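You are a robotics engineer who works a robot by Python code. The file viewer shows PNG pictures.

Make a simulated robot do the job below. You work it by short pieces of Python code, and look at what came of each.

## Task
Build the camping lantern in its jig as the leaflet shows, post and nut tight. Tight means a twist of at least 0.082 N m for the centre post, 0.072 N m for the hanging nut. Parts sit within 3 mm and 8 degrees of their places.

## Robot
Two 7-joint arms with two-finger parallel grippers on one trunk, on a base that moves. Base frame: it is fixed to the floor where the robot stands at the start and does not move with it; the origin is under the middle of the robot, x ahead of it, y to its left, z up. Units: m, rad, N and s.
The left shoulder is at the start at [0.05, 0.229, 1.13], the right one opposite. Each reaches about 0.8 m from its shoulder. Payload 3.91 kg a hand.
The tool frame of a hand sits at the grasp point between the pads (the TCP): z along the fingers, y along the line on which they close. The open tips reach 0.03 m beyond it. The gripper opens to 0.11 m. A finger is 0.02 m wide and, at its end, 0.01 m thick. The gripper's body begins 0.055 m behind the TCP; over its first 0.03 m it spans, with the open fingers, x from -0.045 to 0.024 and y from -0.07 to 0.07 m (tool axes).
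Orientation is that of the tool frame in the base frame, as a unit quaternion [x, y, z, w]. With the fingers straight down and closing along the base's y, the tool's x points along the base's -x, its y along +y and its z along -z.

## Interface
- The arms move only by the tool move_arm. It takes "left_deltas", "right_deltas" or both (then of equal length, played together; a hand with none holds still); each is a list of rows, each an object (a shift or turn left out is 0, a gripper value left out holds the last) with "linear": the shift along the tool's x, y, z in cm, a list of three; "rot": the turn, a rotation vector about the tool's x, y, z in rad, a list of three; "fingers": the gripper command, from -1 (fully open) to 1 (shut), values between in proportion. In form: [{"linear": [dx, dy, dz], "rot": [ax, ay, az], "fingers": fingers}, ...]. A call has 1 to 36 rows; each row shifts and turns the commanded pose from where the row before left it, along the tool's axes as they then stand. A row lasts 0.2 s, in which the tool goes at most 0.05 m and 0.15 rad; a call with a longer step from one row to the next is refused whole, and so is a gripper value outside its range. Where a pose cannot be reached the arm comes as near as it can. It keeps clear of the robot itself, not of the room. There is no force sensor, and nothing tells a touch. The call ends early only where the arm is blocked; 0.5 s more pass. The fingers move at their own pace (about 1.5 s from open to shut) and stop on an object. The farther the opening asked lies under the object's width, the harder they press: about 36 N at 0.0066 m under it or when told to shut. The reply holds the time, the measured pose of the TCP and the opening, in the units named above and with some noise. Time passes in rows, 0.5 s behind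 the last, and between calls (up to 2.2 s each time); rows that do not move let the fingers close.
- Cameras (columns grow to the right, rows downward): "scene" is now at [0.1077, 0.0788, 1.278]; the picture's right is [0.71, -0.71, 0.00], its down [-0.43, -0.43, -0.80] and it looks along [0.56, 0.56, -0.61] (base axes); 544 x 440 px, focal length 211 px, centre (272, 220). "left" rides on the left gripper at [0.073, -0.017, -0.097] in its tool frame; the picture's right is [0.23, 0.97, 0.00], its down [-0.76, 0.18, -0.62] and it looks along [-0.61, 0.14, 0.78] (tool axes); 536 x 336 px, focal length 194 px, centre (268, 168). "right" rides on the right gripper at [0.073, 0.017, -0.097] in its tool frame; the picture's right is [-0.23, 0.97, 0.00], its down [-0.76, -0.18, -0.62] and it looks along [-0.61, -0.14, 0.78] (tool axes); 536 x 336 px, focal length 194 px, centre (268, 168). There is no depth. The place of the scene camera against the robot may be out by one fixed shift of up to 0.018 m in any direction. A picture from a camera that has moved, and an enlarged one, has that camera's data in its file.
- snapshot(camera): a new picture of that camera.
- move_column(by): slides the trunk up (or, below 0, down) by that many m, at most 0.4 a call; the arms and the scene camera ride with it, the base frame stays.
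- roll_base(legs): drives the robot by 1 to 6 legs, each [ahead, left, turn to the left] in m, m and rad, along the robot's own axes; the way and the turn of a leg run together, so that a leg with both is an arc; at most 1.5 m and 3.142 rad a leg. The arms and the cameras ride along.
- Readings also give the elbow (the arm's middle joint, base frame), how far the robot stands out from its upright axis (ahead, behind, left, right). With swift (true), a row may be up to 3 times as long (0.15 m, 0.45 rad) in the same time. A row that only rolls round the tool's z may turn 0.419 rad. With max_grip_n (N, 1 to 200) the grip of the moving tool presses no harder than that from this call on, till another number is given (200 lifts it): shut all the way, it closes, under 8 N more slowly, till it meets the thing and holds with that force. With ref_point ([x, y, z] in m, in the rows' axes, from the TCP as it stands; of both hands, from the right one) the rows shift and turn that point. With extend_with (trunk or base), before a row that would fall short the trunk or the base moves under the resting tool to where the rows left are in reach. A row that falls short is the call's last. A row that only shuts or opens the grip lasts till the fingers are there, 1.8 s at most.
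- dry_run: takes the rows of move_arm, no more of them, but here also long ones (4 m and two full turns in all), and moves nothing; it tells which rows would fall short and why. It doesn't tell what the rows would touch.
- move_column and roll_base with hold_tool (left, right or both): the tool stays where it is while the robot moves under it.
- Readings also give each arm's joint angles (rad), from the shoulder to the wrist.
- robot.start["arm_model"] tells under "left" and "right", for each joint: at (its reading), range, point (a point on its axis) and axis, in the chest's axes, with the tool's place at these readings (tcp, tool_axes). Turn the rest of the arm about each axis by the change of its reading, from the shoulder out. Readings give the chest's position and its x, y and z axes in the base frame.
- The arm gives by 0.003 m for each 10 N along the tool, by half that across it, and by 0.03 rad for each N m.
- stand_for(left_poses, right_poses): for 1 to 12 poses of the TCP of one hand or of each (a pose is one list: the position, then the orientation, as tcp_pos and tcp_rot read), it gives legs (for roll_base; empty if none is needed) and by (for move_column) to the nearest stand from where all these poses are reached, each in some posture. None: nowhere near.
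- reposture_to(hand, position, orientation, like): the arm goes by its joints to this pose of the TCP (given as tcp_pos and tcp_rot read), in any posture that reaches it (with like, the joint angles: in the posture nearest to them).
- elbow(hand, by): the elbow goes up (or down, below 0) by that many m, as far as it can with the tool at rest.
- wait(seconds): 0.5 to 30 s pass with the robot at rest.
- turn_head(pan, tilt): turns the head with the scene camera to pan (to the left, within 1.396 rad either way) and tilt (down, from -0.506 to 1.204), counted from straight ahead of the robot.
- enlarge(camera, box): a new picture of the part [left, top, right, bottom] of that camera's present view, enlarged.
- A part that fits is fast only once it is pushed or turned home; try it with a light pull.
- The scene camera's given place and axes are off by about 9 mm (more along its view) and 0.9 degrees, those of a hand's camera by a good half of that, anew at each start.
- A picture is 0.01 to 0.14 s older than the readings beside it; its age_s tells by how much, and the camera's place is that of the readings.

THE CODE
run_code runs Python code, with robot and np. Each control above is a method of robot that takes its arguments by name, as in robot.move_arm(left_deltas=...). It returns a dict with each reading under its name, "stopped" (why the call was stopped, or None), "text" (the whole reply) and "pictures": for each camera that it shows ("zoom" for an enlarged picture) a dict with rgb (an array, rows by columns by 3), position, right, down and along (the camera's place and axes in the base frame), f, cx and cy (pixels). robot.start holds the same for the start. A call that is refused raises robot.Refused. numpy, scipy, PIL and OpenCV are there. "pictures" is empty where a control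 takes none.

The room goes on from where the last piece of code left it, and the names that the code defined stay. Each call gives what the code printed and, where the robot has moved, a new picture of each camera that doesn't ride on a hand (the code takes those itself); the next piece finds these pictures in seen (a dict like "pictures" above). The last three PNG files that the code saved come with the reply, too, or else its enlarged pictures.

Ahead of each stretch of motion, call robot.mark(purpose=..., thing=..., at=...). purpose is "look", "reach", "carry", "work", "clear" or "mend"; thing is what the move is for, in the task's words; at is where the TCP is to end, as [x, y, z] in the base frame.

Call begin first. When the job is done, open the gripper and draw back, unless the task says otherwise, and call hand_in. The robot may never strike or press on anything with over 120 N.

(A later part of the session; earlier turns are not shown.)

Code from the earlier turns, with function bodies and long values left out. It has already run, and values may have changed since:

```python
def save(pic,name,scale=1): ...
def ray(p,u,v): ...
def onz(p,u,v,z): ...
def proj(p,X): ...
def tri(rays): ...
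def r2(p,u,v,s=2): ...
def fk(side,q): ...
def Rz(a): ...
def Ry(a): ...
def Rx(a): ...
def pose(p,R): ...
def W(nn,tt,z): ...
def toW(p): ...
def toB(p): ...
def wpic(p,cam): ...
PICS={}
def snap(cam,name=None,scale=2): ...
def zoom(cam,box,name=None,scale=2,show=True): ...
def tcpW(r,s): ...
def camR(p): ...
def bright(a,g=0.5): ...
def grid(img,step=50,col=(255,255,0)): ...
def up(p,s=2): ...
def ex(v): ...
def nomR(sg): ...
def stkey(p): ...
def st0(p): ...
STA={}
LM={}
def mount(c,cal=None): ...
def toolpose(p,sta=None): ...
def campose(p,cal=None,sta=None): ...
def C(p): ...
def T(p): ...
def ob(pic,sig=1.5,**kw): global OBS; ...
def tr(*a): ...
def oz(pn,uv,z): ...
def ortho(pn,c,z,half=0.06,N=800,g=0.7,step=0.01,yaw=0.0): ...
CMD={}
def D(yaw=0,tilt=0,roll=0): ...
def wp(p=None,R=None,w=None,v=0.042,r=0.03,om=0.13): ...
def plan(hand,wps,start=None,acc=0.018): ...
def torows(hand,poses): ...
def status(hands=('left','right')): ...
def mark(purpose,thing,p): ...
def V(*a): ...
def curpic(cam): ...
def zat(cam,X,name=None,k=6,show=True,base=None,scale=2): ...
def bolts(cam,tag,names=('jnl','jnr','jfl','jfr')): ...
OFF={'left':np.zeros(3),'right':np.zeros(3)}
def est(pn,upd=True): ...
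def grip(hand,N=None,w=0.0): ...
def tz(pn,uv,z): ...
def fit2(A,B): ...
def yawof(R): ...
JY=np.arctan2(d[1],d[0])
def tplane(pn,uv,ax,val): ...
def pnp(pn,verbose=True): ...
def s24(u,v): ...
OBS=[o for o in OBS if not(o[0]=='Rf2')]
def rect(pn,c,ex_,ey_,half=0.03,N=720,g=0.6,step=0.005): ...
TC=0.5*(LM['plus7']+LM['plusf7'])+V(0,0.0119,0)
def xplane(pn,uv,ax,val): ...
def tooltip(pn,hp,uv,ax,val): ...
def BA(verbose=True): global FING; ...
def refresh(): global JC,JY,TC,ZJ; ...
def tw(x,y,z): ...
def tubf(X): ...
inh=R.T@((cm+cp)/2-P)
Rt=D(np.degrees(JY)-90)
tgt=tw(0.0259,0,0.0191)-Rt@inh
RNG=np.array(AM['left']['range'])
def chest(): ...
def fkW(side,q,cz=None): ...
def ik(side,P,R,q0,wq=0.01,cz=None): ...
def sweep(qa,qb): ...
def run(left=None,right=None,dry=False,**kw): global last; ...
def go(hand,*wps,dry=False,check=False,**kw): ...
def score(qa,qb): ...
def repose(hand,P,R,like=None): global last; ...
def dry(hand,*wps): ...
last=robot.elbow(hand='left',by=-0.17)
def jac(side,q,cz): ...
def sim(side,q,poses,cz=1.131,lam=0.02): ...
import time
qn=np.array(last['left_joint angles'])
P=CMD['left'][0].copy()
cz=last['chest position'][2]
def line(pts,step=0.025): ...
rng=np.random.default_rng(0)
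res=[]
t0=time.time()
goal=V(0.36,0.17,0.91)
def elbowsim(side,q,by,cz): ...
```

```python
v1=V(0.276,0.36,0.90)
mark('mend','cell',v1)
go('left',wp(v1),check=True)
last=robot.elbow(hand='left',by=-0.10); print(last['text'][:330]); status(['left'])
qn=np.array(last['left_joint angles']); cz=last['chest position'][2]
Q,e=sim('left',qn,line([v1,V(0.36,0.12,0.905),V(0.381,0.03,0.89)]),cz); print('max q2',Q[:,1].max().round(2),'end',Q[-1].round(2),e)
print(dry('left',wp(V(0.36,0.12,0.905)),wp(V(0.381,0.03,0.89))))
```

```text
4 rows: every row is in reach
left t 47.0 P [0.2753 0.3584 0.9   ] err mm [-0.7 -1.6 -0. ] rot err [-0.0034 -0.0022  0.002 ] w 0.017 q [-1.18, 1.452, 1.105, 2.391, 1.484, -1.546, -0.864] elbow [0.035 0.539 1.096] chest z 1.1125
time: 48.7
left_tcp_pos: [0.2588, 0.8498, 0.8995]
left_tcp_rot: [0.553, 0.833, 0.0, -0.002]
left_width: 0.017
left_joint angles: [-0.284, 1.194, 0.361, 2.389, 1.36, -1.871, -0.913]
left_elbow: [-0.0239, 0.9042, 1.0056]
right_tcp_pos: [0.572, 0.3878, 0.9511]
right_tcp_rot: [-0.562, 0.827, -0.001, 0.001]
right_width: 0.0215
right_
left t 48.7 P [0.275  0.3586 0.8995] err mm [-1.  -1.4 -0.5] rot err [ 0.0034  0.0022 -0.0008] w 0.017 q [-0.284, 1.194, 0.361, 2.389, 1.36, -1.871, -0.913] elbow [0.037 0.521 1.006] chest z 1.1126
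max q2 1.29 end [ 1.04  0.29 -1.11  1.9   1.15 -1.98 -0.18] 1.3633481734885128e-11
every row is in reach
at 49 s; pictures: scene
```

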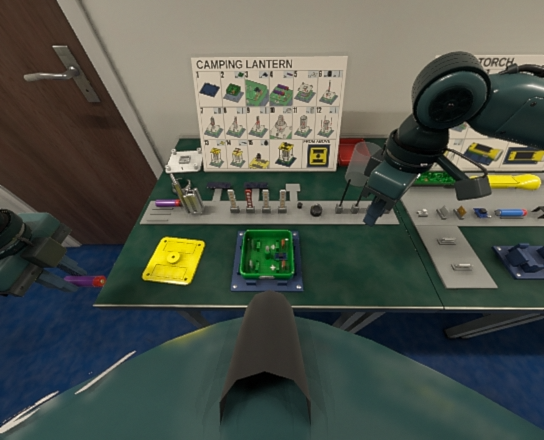

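```python
mark('carry','cell',tgt)
go('left',wp(V(0.36,0.12,0.905),r=0.05),wp(V(tgt[0],tgt[1]+0.005,0.903),r=0.02),wp(tgt+V(0,0,0.021),v=0.015),check=True)
snap('left','L17'); bolts('left','L17'); zoom('left',[130,60,400,230],'L17z'); zat('right',tw(0.01,0,0.03),'R17z',k=3.5); bolts('right','R17'); bolts('scene','S17'); zat('scene',tw(0.01,0,0.03),'S17z');
```

```text
12 rows: every row is in reach
left t 51.7 P [0.3821 0.0298 0.8768] err mm [ 0.8 -0.  -0.1] rot err [0.0017 0.0011 0.002 ] w 0.017 q [1.237, 0.37, -1.388, 1.881, 1.292, -1.717, -0.115] elbow [0.331 0.324 1.029] chest z 1.1212
left bolts {'jnl': [0.78, -1.06, 4840], 'jfl': [0.37, -0.86, 5001]}
right bolts {'jnl': [-0.09, -0.84, 5413], 'jfr': [0.07, -0.24, 5221]}
scene bolts {'jnl': [-0.1, -0.24, 5428], 'jnr': [-0.17, -0.25, 5344], 'jfr': [-0.18, -0.3, 6076]}
at 52 s; pictures: scene, L17z.png, R17z.png, S17z.png
```

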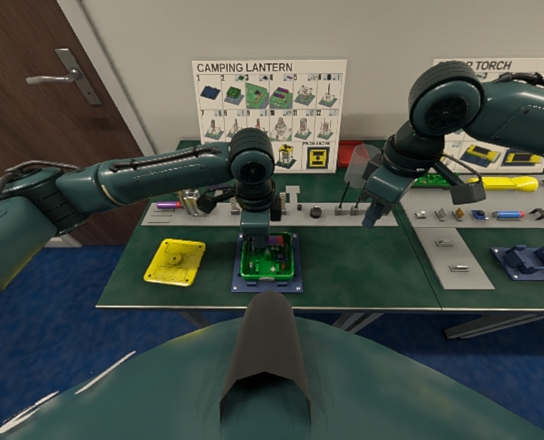

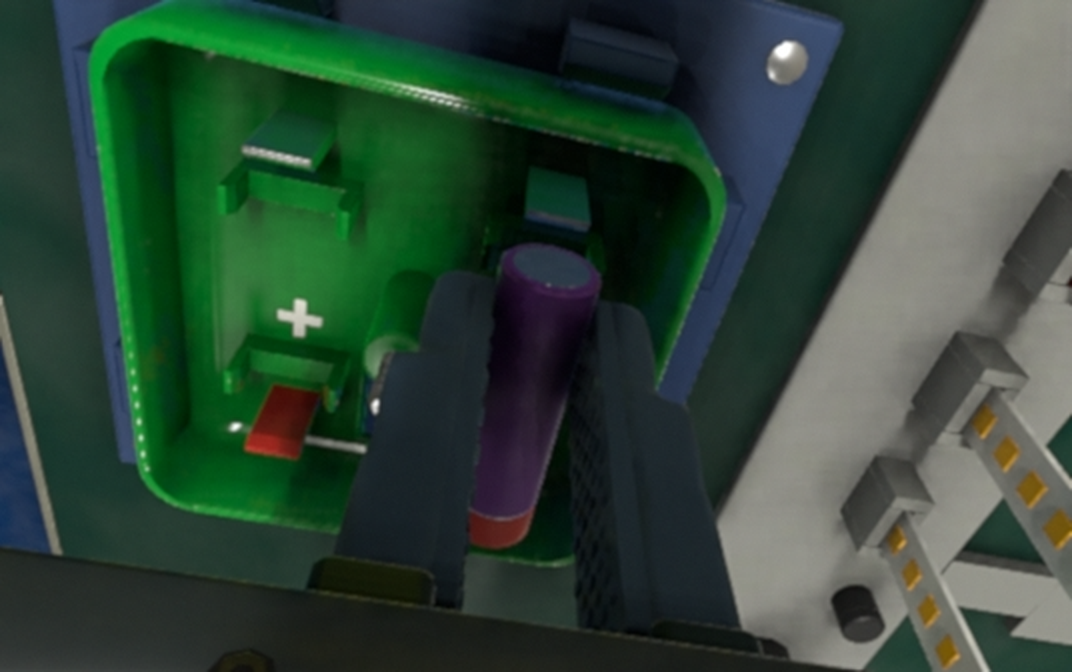

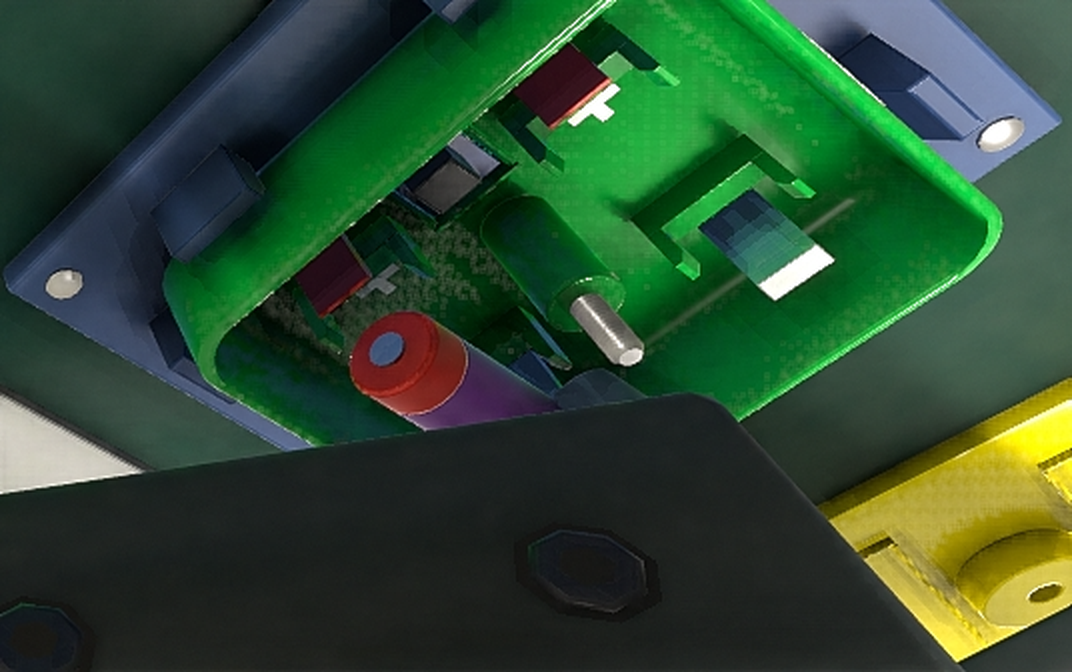

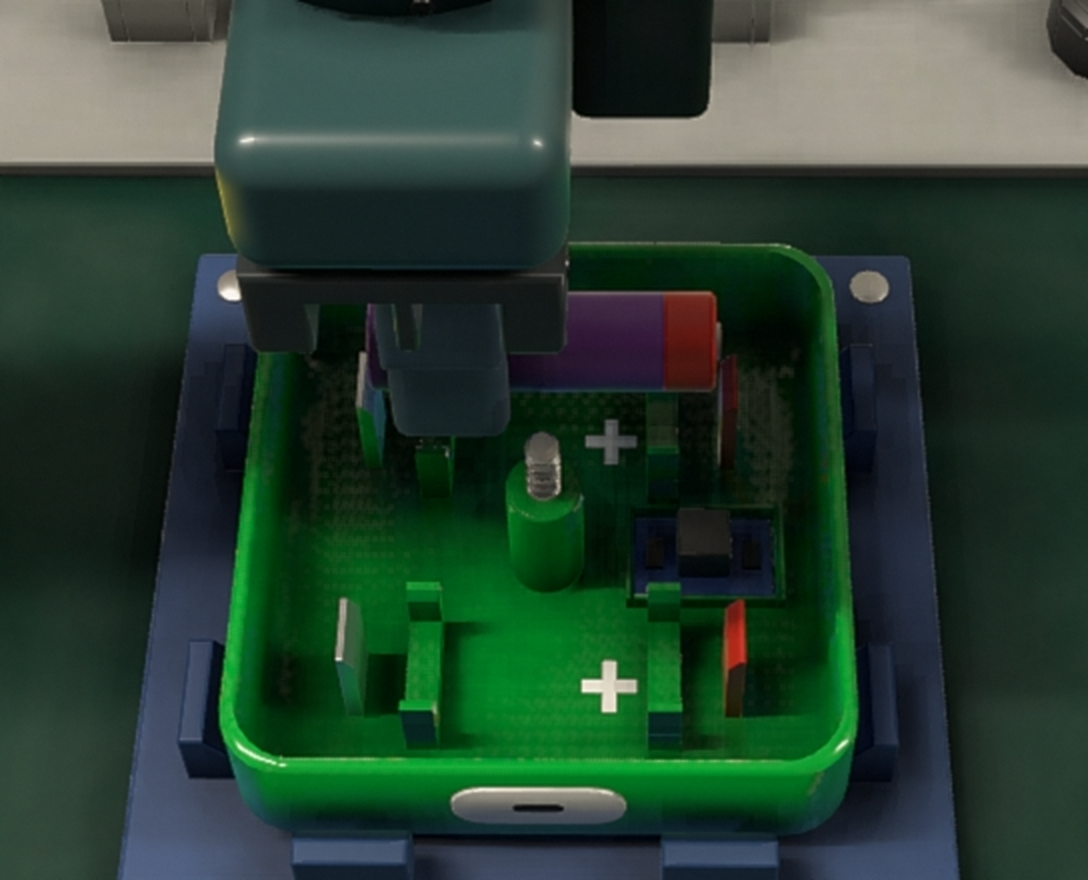

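```python
OBS=[o for o in OBS if o[0]!='S17_jfr']
ob('L17z',2,plus7=(299,317),knob=(859,621)); ob('S17z',plus7=(609,686),plusf7=(610.5,441),usb7=(538,807),jfr=(869,287)); ob('R17z',2,stud7=(631,355))
ob('L15c',2,cfr=(750,333),cnr=(166,90)); ob('L15z',2,led1=(928,499),led2=(847,611),plus7=(285,505))
BA(); refresh(); P,R=est('L17')
print('cell centre',tubf(P+R@inh),yawof(R))
X,e=tr('R17z',(386,348),'S17z',(719,341)); print('plus end',tubf(X),e, 'pred',tubf(P+R@V(-0.0489,0.0006,0.0278)))
print('neg end',tubf(P+R@tz('L17z',(551,266),0.0276)),tz('L17z',(551,266),0.0276))
for nm,a,b in [('spring near top near',(337,659),(834,260)),('red near top near inner',(724,665),(612,83))]:
    X,e=tr('S17z',a,'R17z',b); print(nm,tubf(X),e)
print('red foot',tubf(oz('S17z',(724,716),ZJ+0.0033)),tubf(oz('S17z',(721,468),ZJ+0.0033)),'spring foot',tubf(oz('S17z',(364,713),ZJ+0.0033)),tubf(oz('S17z',(384,466),ZJ+0.0033)))
```

```text
rms 0.413562168354322 FING [0.0097 0.0008 0.0299] 
f [-0.6  0.4  0.3  0.4  0.5  0.2  0.7 -2.6  0.1  0.6 -0.   0.1 -0.7  0.4 -0.9  1.2 -0.1 -0.6 -0.8  1.1  1.3  0.  -1.5 -1.3 -1.1 -0.9  0.2  0.4 -0.3 -0.1  1.
  1.2  0.5  0.2 -0.1  0.8  0.6  0.3  0.8 -0.9] 
t [-1.5  1.   1.2  0.9 -0.7  0.6 -0.3 -0.7 -0.2 -0.5  0.1 -0.   0.1 -0.1]
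left [ 0.003   0.0023  0.0005  0.0023 -0.0013  0.0018]
right [-0.0033  0.0032 -0.0021  0.0063 -0.0016 -0.0092]
scene [ 0.0023 -0.0039  0.0008 -0.0034 -0.0083  0.0071]
JC [0.355  0.014  0.8092] -0.48 TC [0.3555 0.0133 0.8092]
left actual [0.3812 0.0298 0.877 ] actual-cmd mm [-0.12 -0.1   0.07] rot [-0.0007 -0.0001  0.002 ]
cell centre [25.86  0.03 40.13] -90.37434634219056
plus end [ 25.83 -32.27  40.39] 0.13 pred [ 26.26 -32.29  40.07]
neg end [25.29 32.54 40.22] [ 0.0159 -0.0002  0.0276]
spring near top near [-31.58  35.73  26.42] 0.06
red near top near inner [-31.25 -32.45  24.04] 0.05
red foot [-31.37 -33.02   3.3 ] [ 20.43 -33.51   3.3 ] spring foot [-31.11  32.96   3.3 ] [20.63 32.53  3.3 ]
at 52 s; pictures: none, as the robot has not moved
```

```python
p0,R0=CMD['left']
go('left',wp(p0+V(0.0002,-0.0001,-0.0172),v=0.005))
snap('left','L18'); bolts('left','L18'); zoom('left',[130,60,400,230],'L18z'); zat('right',tw(0.01,0,0.03),'R18z',k=3.5); zat('scene',tw(0.01,0,0.03),'S18z');
```

```text
left t 52.8 P [0.3822 0.0299 0.8615] err mm [0.7 0.1 1.8] rot err [0.0017 0.0011 0.002 ] w 0.017 q [1.213, 0.372, -1.407, 1.869, 1.262, -1.693, -0.127] elbow [0.327 0.322 1.024] chest z 1.1212
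left bolts {'jnl': [0.87, -0.1, 4821], 'jfl': [0.41, -0.22, 4995]}
at 53 s; pictures: scene, L18z.png, R18z.png, S18z.png
```

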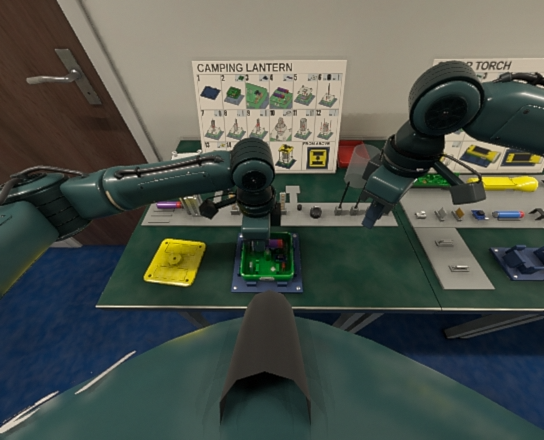

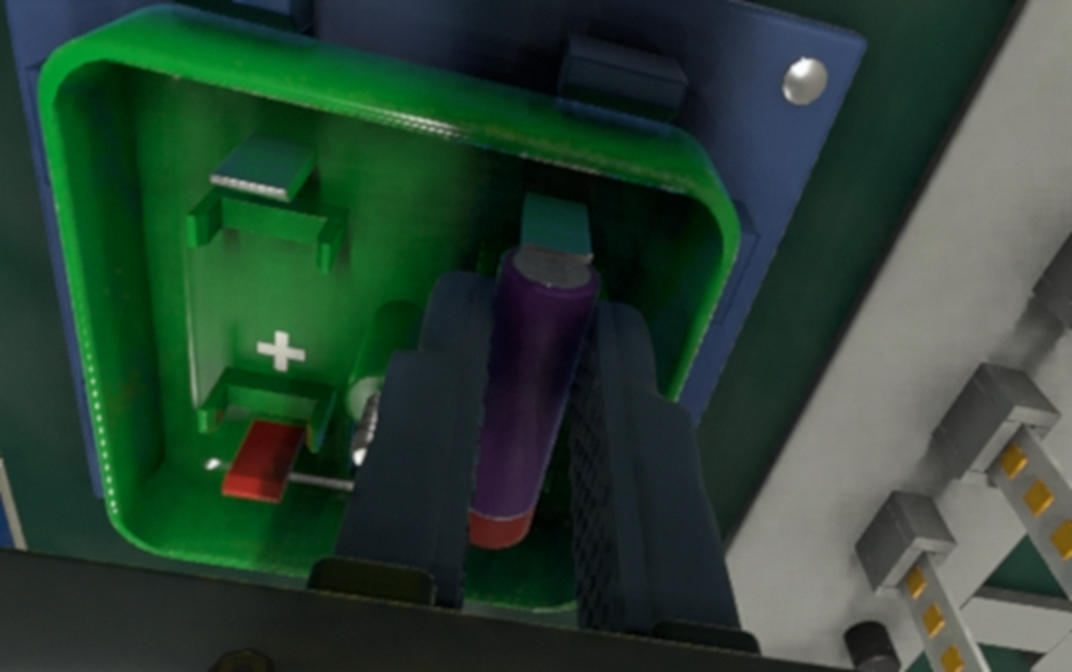

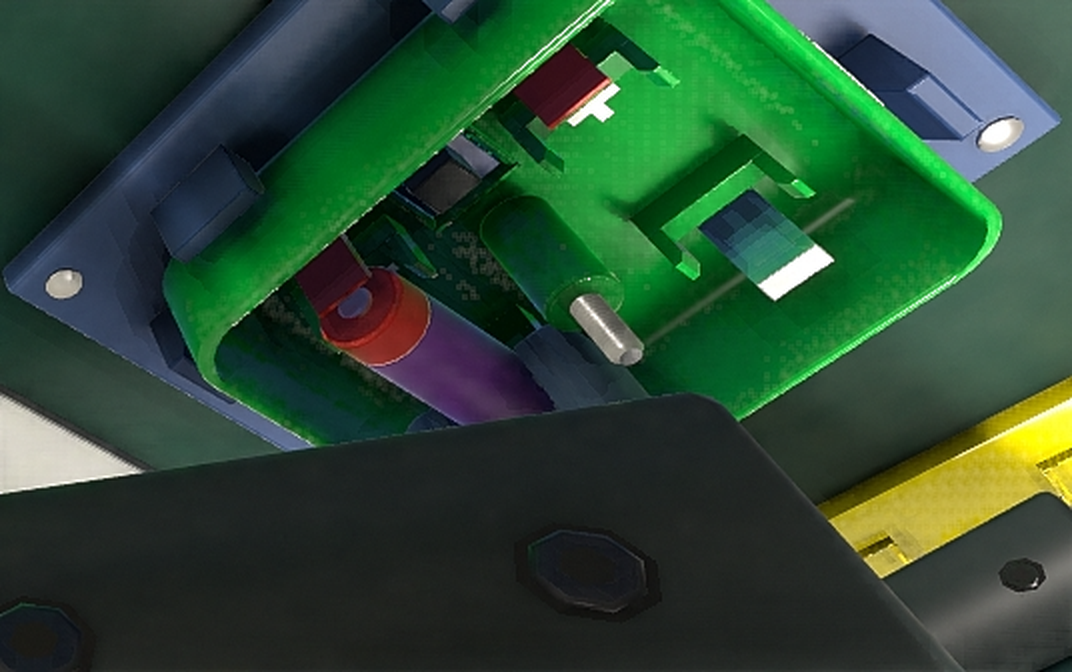

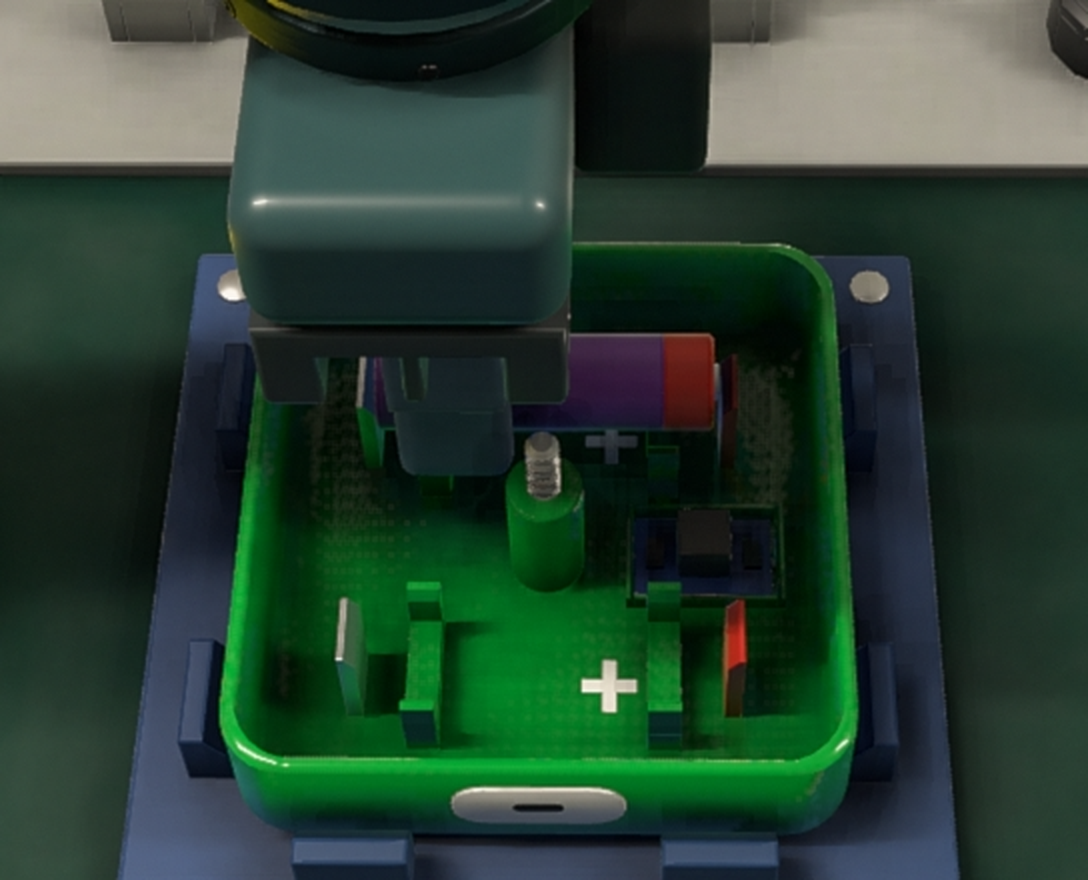

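```python
STA[stkey(PICS['R18z'])]=STA[stkey(PICS['R17z'])].copy(); STA[stkey(PICS['S18z'])]=STA[stkey(PICS['S17z'])].copy()
print(PICS['R18z']['position']-PICS['R17z']['position'],PICS['S18z']['position']-PICS['S17z']['position'])
ob('L18z',2,plus7=(281,351)); pnp('L18'); P,R=est('L18'); print('cell centre',tubf(P+R@inh))
X,e=tr('R18z',(355,301),'S18z',(717,382)); print('plus end',tubf(X),e)
grip('left',w=0.022)
zoom('left',[130,60,400,230],'L19z'); zat('right',tw(0.01,0,0.03),'R19z',k=3.5); zat('scene',tw(0.01,0,0.03),'S19z');
```

```text
[-0.0001 -0.0001  0.0001] [-0.0002 -0.      0.    ]
pnp ('left', 52.8) 3 pts [-0.0006  0.0002  0.0005  0.0001  0.0002  0.0002] max res 0.2
left actual [0.3816 0.0296 0.8619] actual-cmd mm [ 0.04 -0.21  2.18] rot [-0.0009 -0.0002  0.0002]
cell centre [26.18 -0.18 25.05]
plus end [ 25.88 -32.32  25.77] 0.12
left t 53.6 P [0.3818 0.0311 0.8596] err mm [ 0.3  1.3 -0.1] rot err [0.0017 0.0011 0.002 ] w 0.0219 q [1.213, 0.372, -1.408, 1.871, 1.258, -1.691, -0.127] elbow [0.329 0.322 1.021] chest z 1.1211
at 54 s; pictures: scene, L19z.png, R19z.png, S19z.png
```

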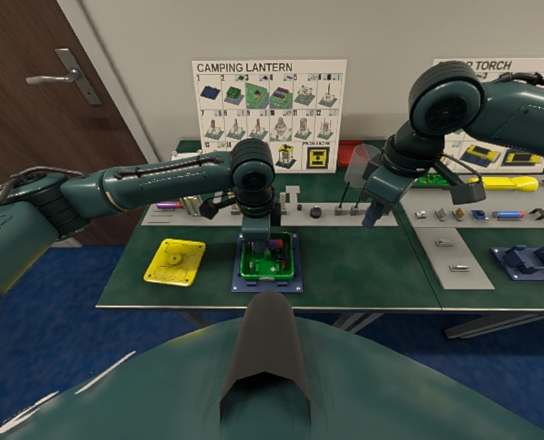

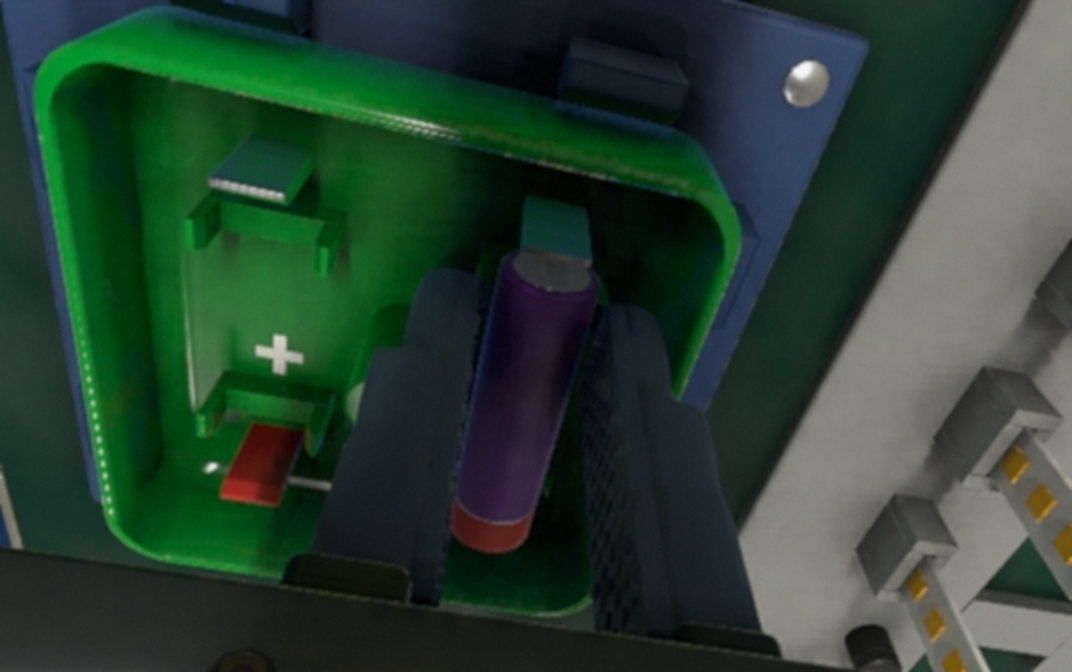

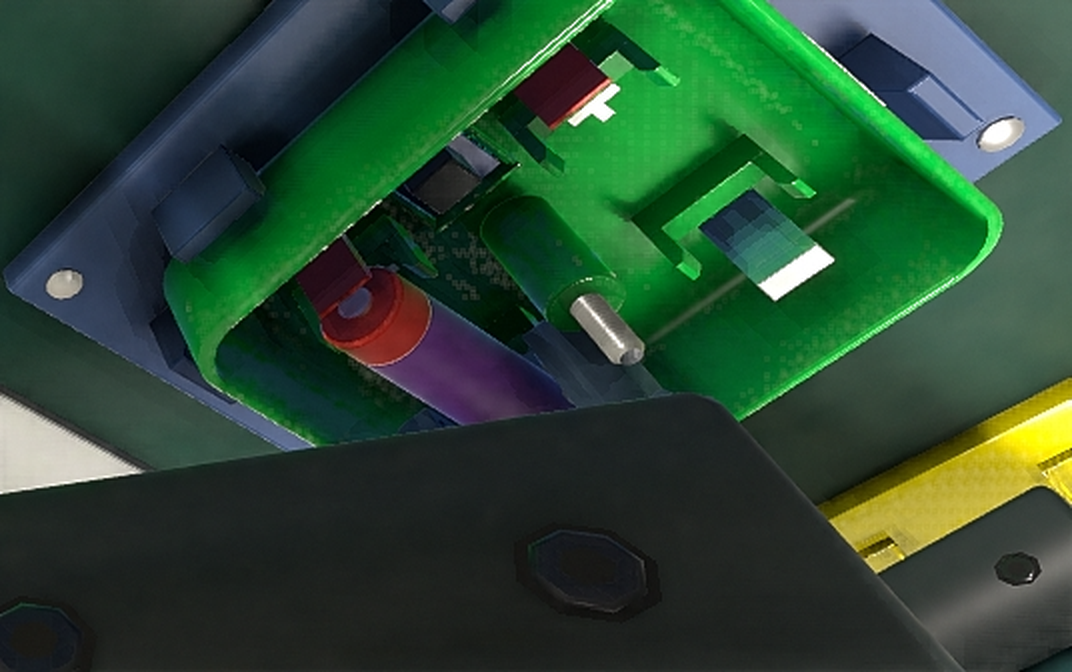

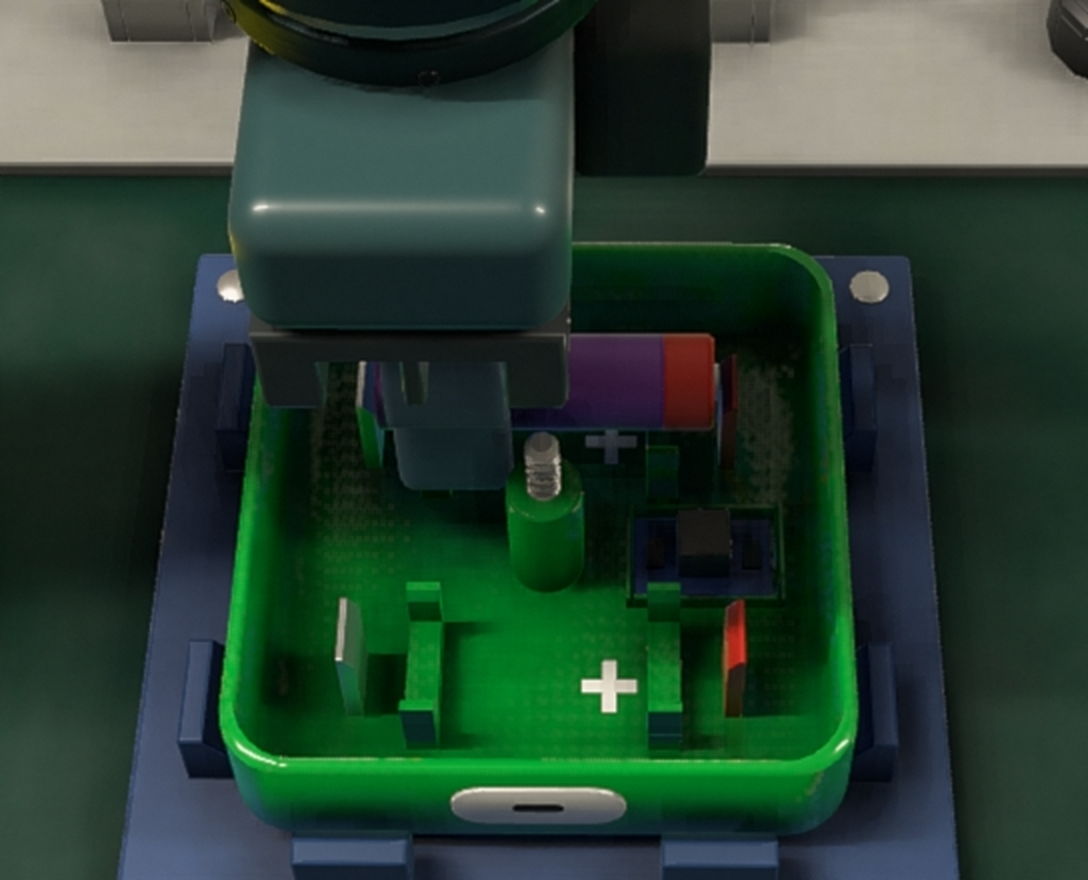

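```python
p0,R0=CMD['left']; OFF['left']=V(0,0,0)
def tipz(z): return tw(0,0,z)[2]+0.030
pm=tw(0.0259,0.0,0); pm[2]=tipz(0.0375)
mark('work','cell',V(pm[0],pm[1],tipz(0.0281)))
go('left',wp(V(p0[0],p0[1],tipz(0.038)),v=0.012,r=0.002),wp(pm,w=0.002,v=0.01,r=0.002),wp(V(pm[0],pm[1],tipz(0.0235)),v=0.004))
snap('left','L20'); bolts('left','L20'); zoom('left',[130,60,400,230],'L20z'); zat('right',tw(0.01,0,0.03),'R20z',k=3.5); zat('scene',tw(0.01,0,0.03),'S20z');
```

```text
left t 55.9 P [0.3818 0.0138 0.8679] err mm [0.4 0.7 5.2] rot err [-0.0006 -0.0028  0.002 ] w 0.0 q [1.216, 0.319, -1.417, 1.833, 1.255, -1.691, -0.11] elbow [0.331 0.31  1.026] chest z 1.127
left bolts {'jfl': [0.67, -0.56, 4989]}
at 56 s; pictures: scene, L20z.png, R20z.png, S20z.png
```

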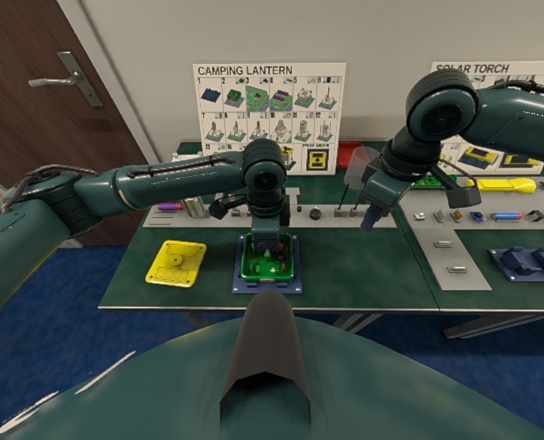

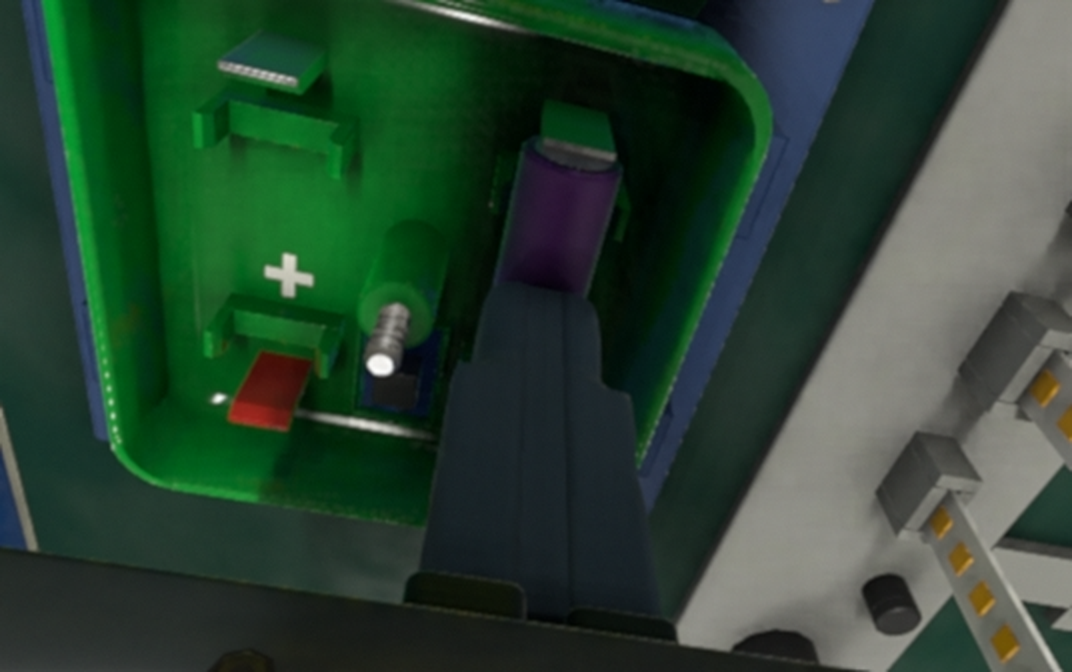

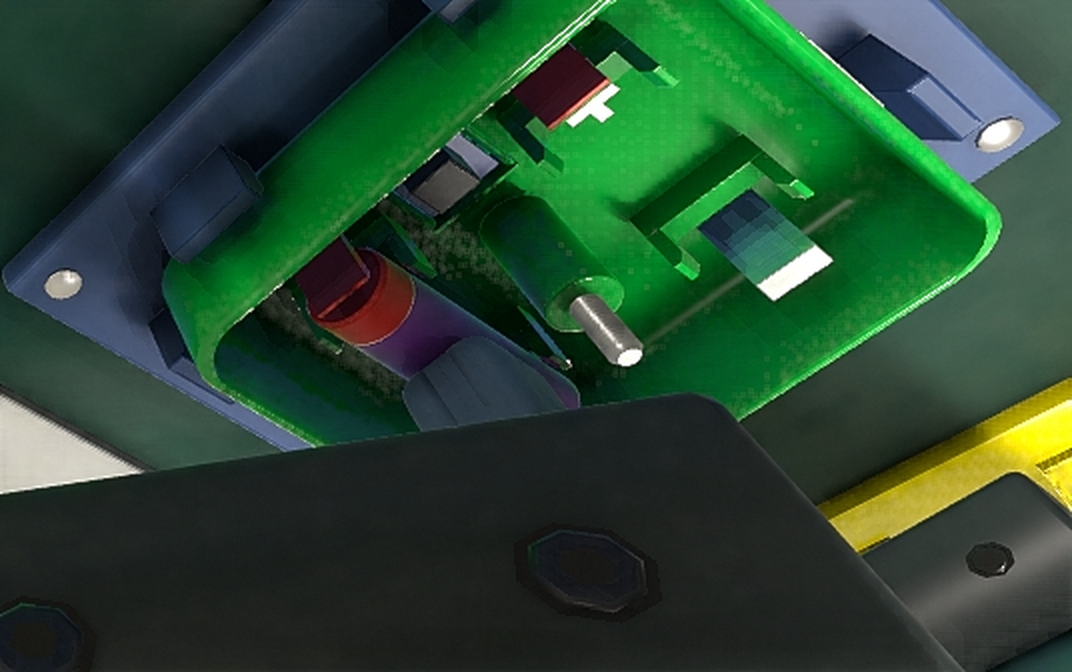

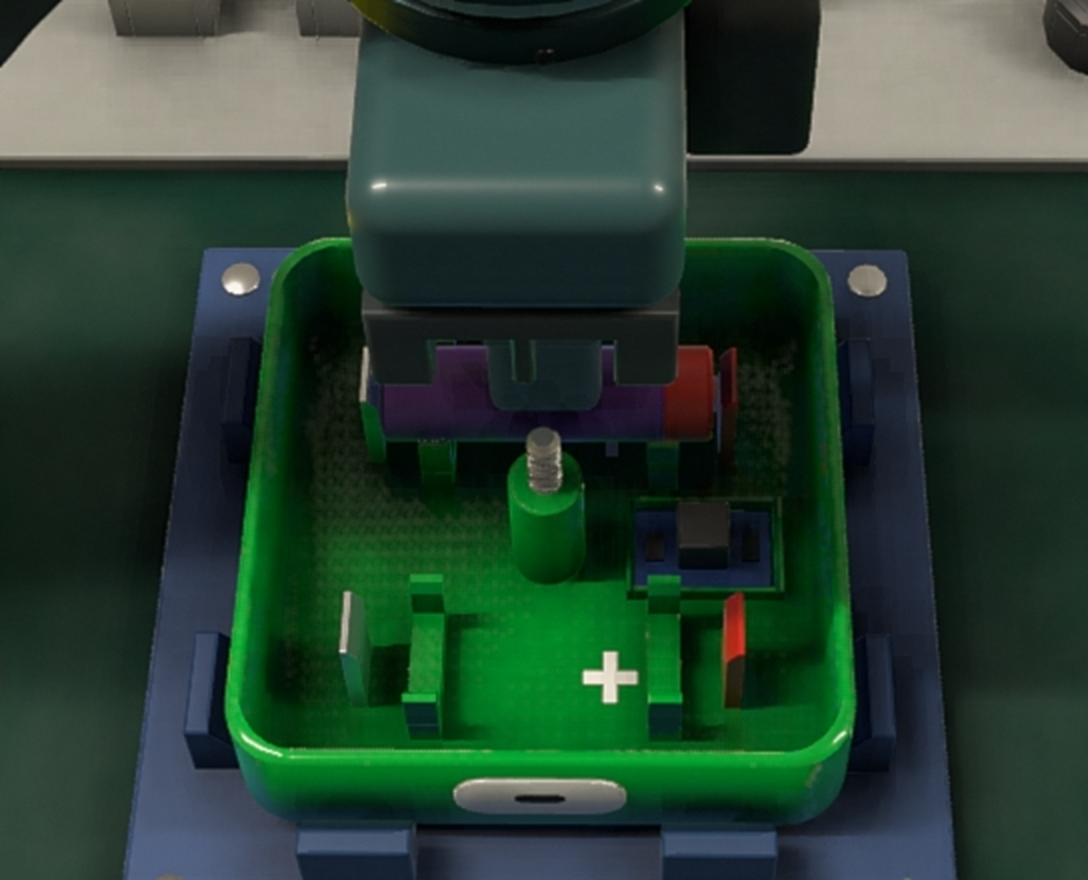

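```python
ob('S20z',plus7=(610,677),usb7=(540,798),jfr=(867,280),jfl=(240.5,278)); pnp('S20z'); STA[stkey(PICS['R20z'])]=STA[stkey(PICS['R17z'])].copy()
ob('L20z',2,plus7=(289,275),stud7=(380,364)); pnp('L20'); P,R=est('L20'); print('tips',tubf(P+R@V(0,0,0.03)))
def tubplane(pn,uv,ax,val):
    o,d=ray(C(pn),uv[0]/2,uv[1]/2); o=Rz(-JY)@(o-TC); d=Rz(-JY)@d; return ((o+d*(val-o[ax])/d[ax])*1000).round(2)
print('cell axis now',tubplane('S20z',(690,393),0,0.0259),' before',tubplane('S18z',(690,382),0,0.0259))
X,e=tr('S20z',(704,526),'R20z',(444,186),'L20z',(394,392)); print('block top',tubf(X),e)
save(rect('R20z',tw(0.0259,-0.0225,0.0191),Rz(JY)@V(1,0,0),V(0,0,1),0.02),'a.png')
```

```text
pnp ('scene', 55.9) 4 pts [ 0.0001  0.0002 -0.0001  0.0002  0.      0.    ] max res 0.2
pnp ('left', 55.9) 3 pts [-0.0007  0.0005  0.0004  0.0001  0.0004  0.0004] max res 0.7
left actual [0.3814 0.0132 0.8673] actual-cmd mm [-0.    0.12  4.62] rot [-0.0015 -0.0032  0.0004]
tips [25.99  0.07 28.12]
cell axis now [ 25.9  -27.18  19.76]  before [ 25.9  -27.16  25.92]
block top [  0.31 -29.82  14.25] 0.32
at 56 s; pictures: a.png
```

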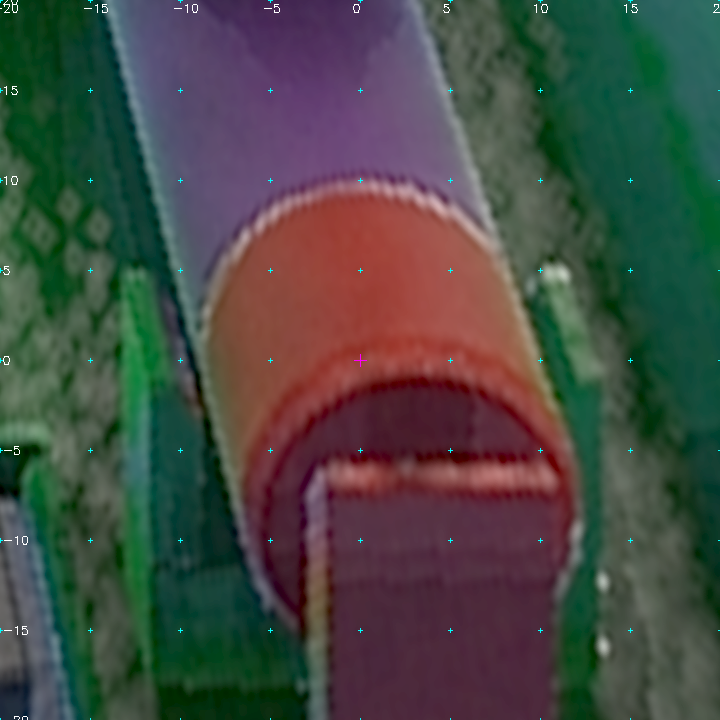

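```python
def simcheck(hand,pl,q=None):
    q=np.array(last[hand+'_joint angles']) if q is None else q
    Q,e=sim(hand,q,pl,last['chest position'][2]); mg=np.minimum(Q-RNG[:,0],RNG[:,1]-Q).min(0)
    print('sim',hand,'end',Q[-1].round(2),'max q2',Q[:,1].max().round(2),'margins',mg.round(2),'err',round(e,4),'elbow',fkW(hand,Q[-1])[2][3].round(2)); return Q[-1],e,Q
def go(hand,*wps,dry=False,check=False,**kw):
    pl=plan(hand,list(wps))
    if check:
        q,e,Q=simcheck(hand,pl)
        if Q[:,1].max()>1.45 or not run(**{hand:pl},dry=True): raise RuntimeError('not good')
    return run(**{hand:pl},dry=dry,**kw)
zc=LM['trl'][2]+0.009
c2m=oz('L14z',(758,513),zc); c2p=oz('S13z',(955,322),zc); print(c2m,c2p)
C2=(c2m+c2p)/2; yaw2=np.degrees(np.arctan2(*(c2m-c2p)[[1,0]]))-180; print(C2,yaw2)
G2=C2+V(0,0.0172,0.0277)
mark('reach','cell',G2)
p0=CMD['left'][0]
go('left',wp(V(p0[0],p0[1],0.905),r=0.025,v=0.03),wp(V(0.41,0.27,0.92),w=0.02,r=0.06),wp(V(G2[0]-0.01,G2[1]+0.005,0.915),D(yaw2),w=0.026,r=0.025),wp(G2+V(0,0,0.022),v=0.02),check=True)
snap('left','L21'); zoom('left',[160,50,380,190],'L21z'); est('L21');
```

```text
[0.5196 0.3183 0.8141] [0.5202 0.2539 0.8141]
[0.5199 0.2861 0.8141] -89.41321803009212
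sim left end [ 1.22  0.85 -1.28  1.46  1.34 -1.57 -0.99] max q2 1.02 margins [1.68 0.72 1.17 0.48 1.43 0.25 2.02] err 0.0 elbow [0.26 0.45 1.06]
14 rows: every row is in reach
left t 59.2 P [0.5197 0.3034 0.8655] err mm [-0.2  0.1  1.7] rot err [0.0017 0.0011 0.0004] w 0.0262 q [1.21, 0.843, -1.255, 1.452, 1.332, -1.583, -0.991] elbow [0.257 0.446 1.058] chest z 1.1271
left actual [0.52   0.3031 0.865 ] actual-cmd mm [ 0.08 -0.15  1.2 ] rot [-0.0015  0.0008  0.0007]
at 59 s; pictures: scene, L21.png, L21z.png
```

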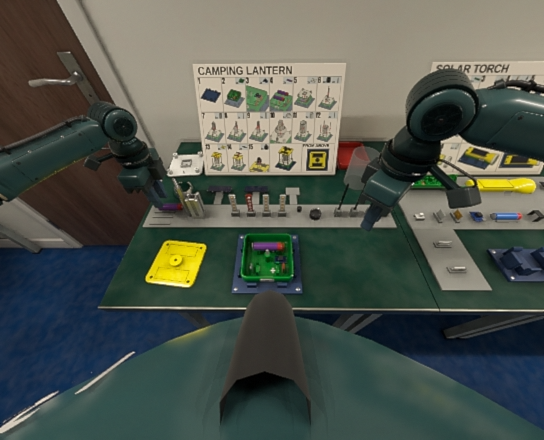

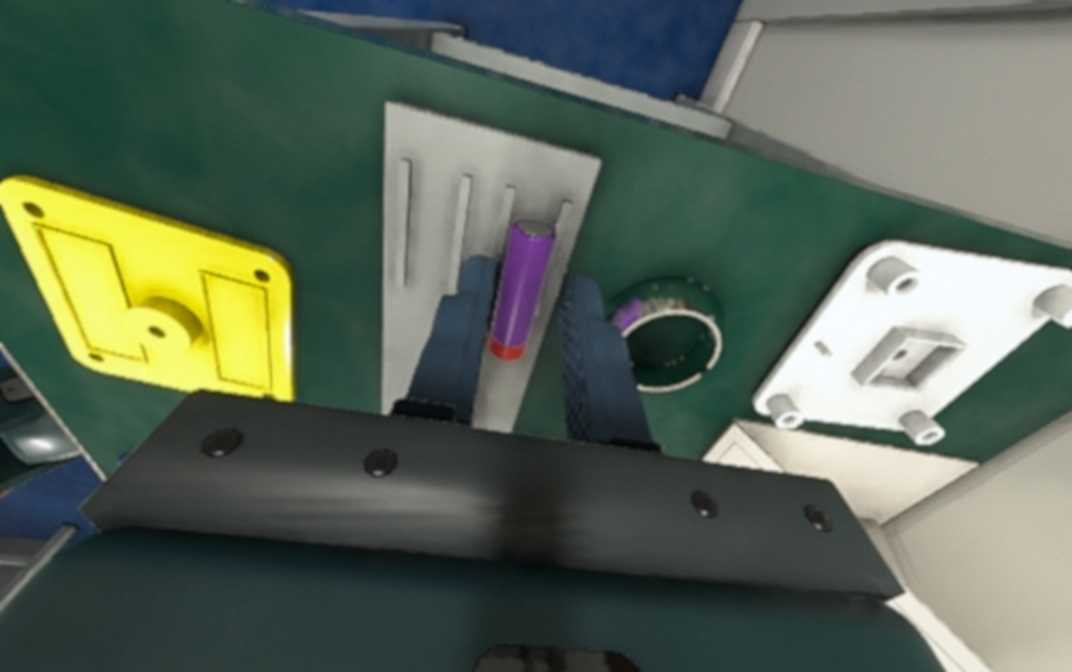

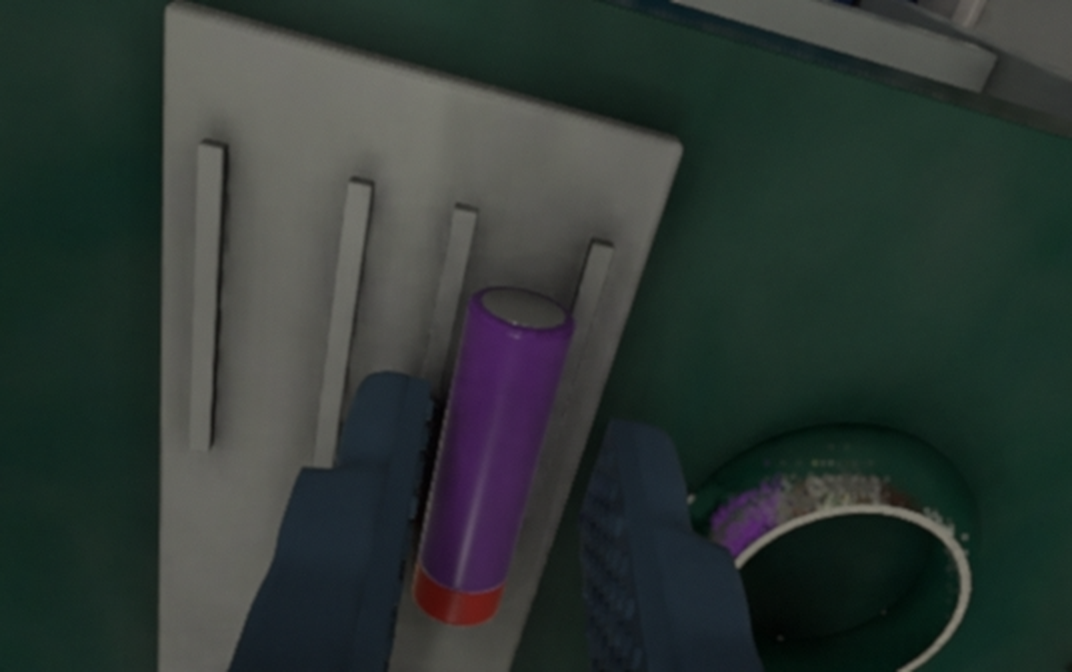

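```python
zoom('left',[360,110,536,240],'L21d',show=False); zoom('left',[295,130,385,200],'L21r',show=False); zoom('left',[0,80,160,205],'L21c',show=False); zoom('left',[340,190,536,270],'L21l',show=False)
ob('L21z',2,trl=(167,7),trfl=(683,148)); ob('L21',1.5,cnl=(34,210),cfl=(262,275),cc=(157,331)); pnp('L21'); P,R=est('L21')
c2m=oz('L21z',(523,308),zc); print(c2m)
G2=V(0.5198,c2m[1]-0.0157,zc+0.0277)
go('left',wp(G2-OFF['left']*V(1,1,0.7),v=0.01))
grip('left',25)
snap('left','L22'); zoom('left',[160,50,380,190],'L22z',show=False)
cm=tz('L22z',(531,372),0.0277); print(cm, last['left_width'])
save(PICS['L22z'],'L22z.png',2); save(PICS['L21d'],'L21d.png',2); save(PICS['L21l'],'L21l.png',2)
```

```text
pnp ('left', 59.2) 5 pts [ 0.      0.0004  0.0004 -0.0001  0.0003  0.0002] max res 0.9
left actual [0.52   0.3036 0.8655] actual-cmd mm [0.13 0.29 1.63] rot [-0.0016  0.001   0.001 ]
[0.5186 0.3187 0.8141]
left t 60.3 P [0.5208 0.3045 0.8397] err mm [ 1.1  1.7 -1. ] rot err [0.0017 0.0011 0.0004] w 0.0262 q [1.189, 0.836, -1.299, 1.426, 1.325, -1.52, -0.998] elbow [0.256 0.447 1.052] chest z 1.1274
left t 61.4 P [0.5204 0.3026 0.8403] err mm [ 0.7 -0.2 -0.4] rot err [0.0017 0.0011 0.0004] w 0.0172 q [1.189, 0.836, -1.297, 1.431, 1.325, -1.522, -0.997] elbow [0.256 0.445 1.05 ] chest z 1.1273
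[ 0.0157 -0.0001  0.0277] 0.0172
at 61 s; pictures: scene, L22z.png, L21d.png, L21l.png
```

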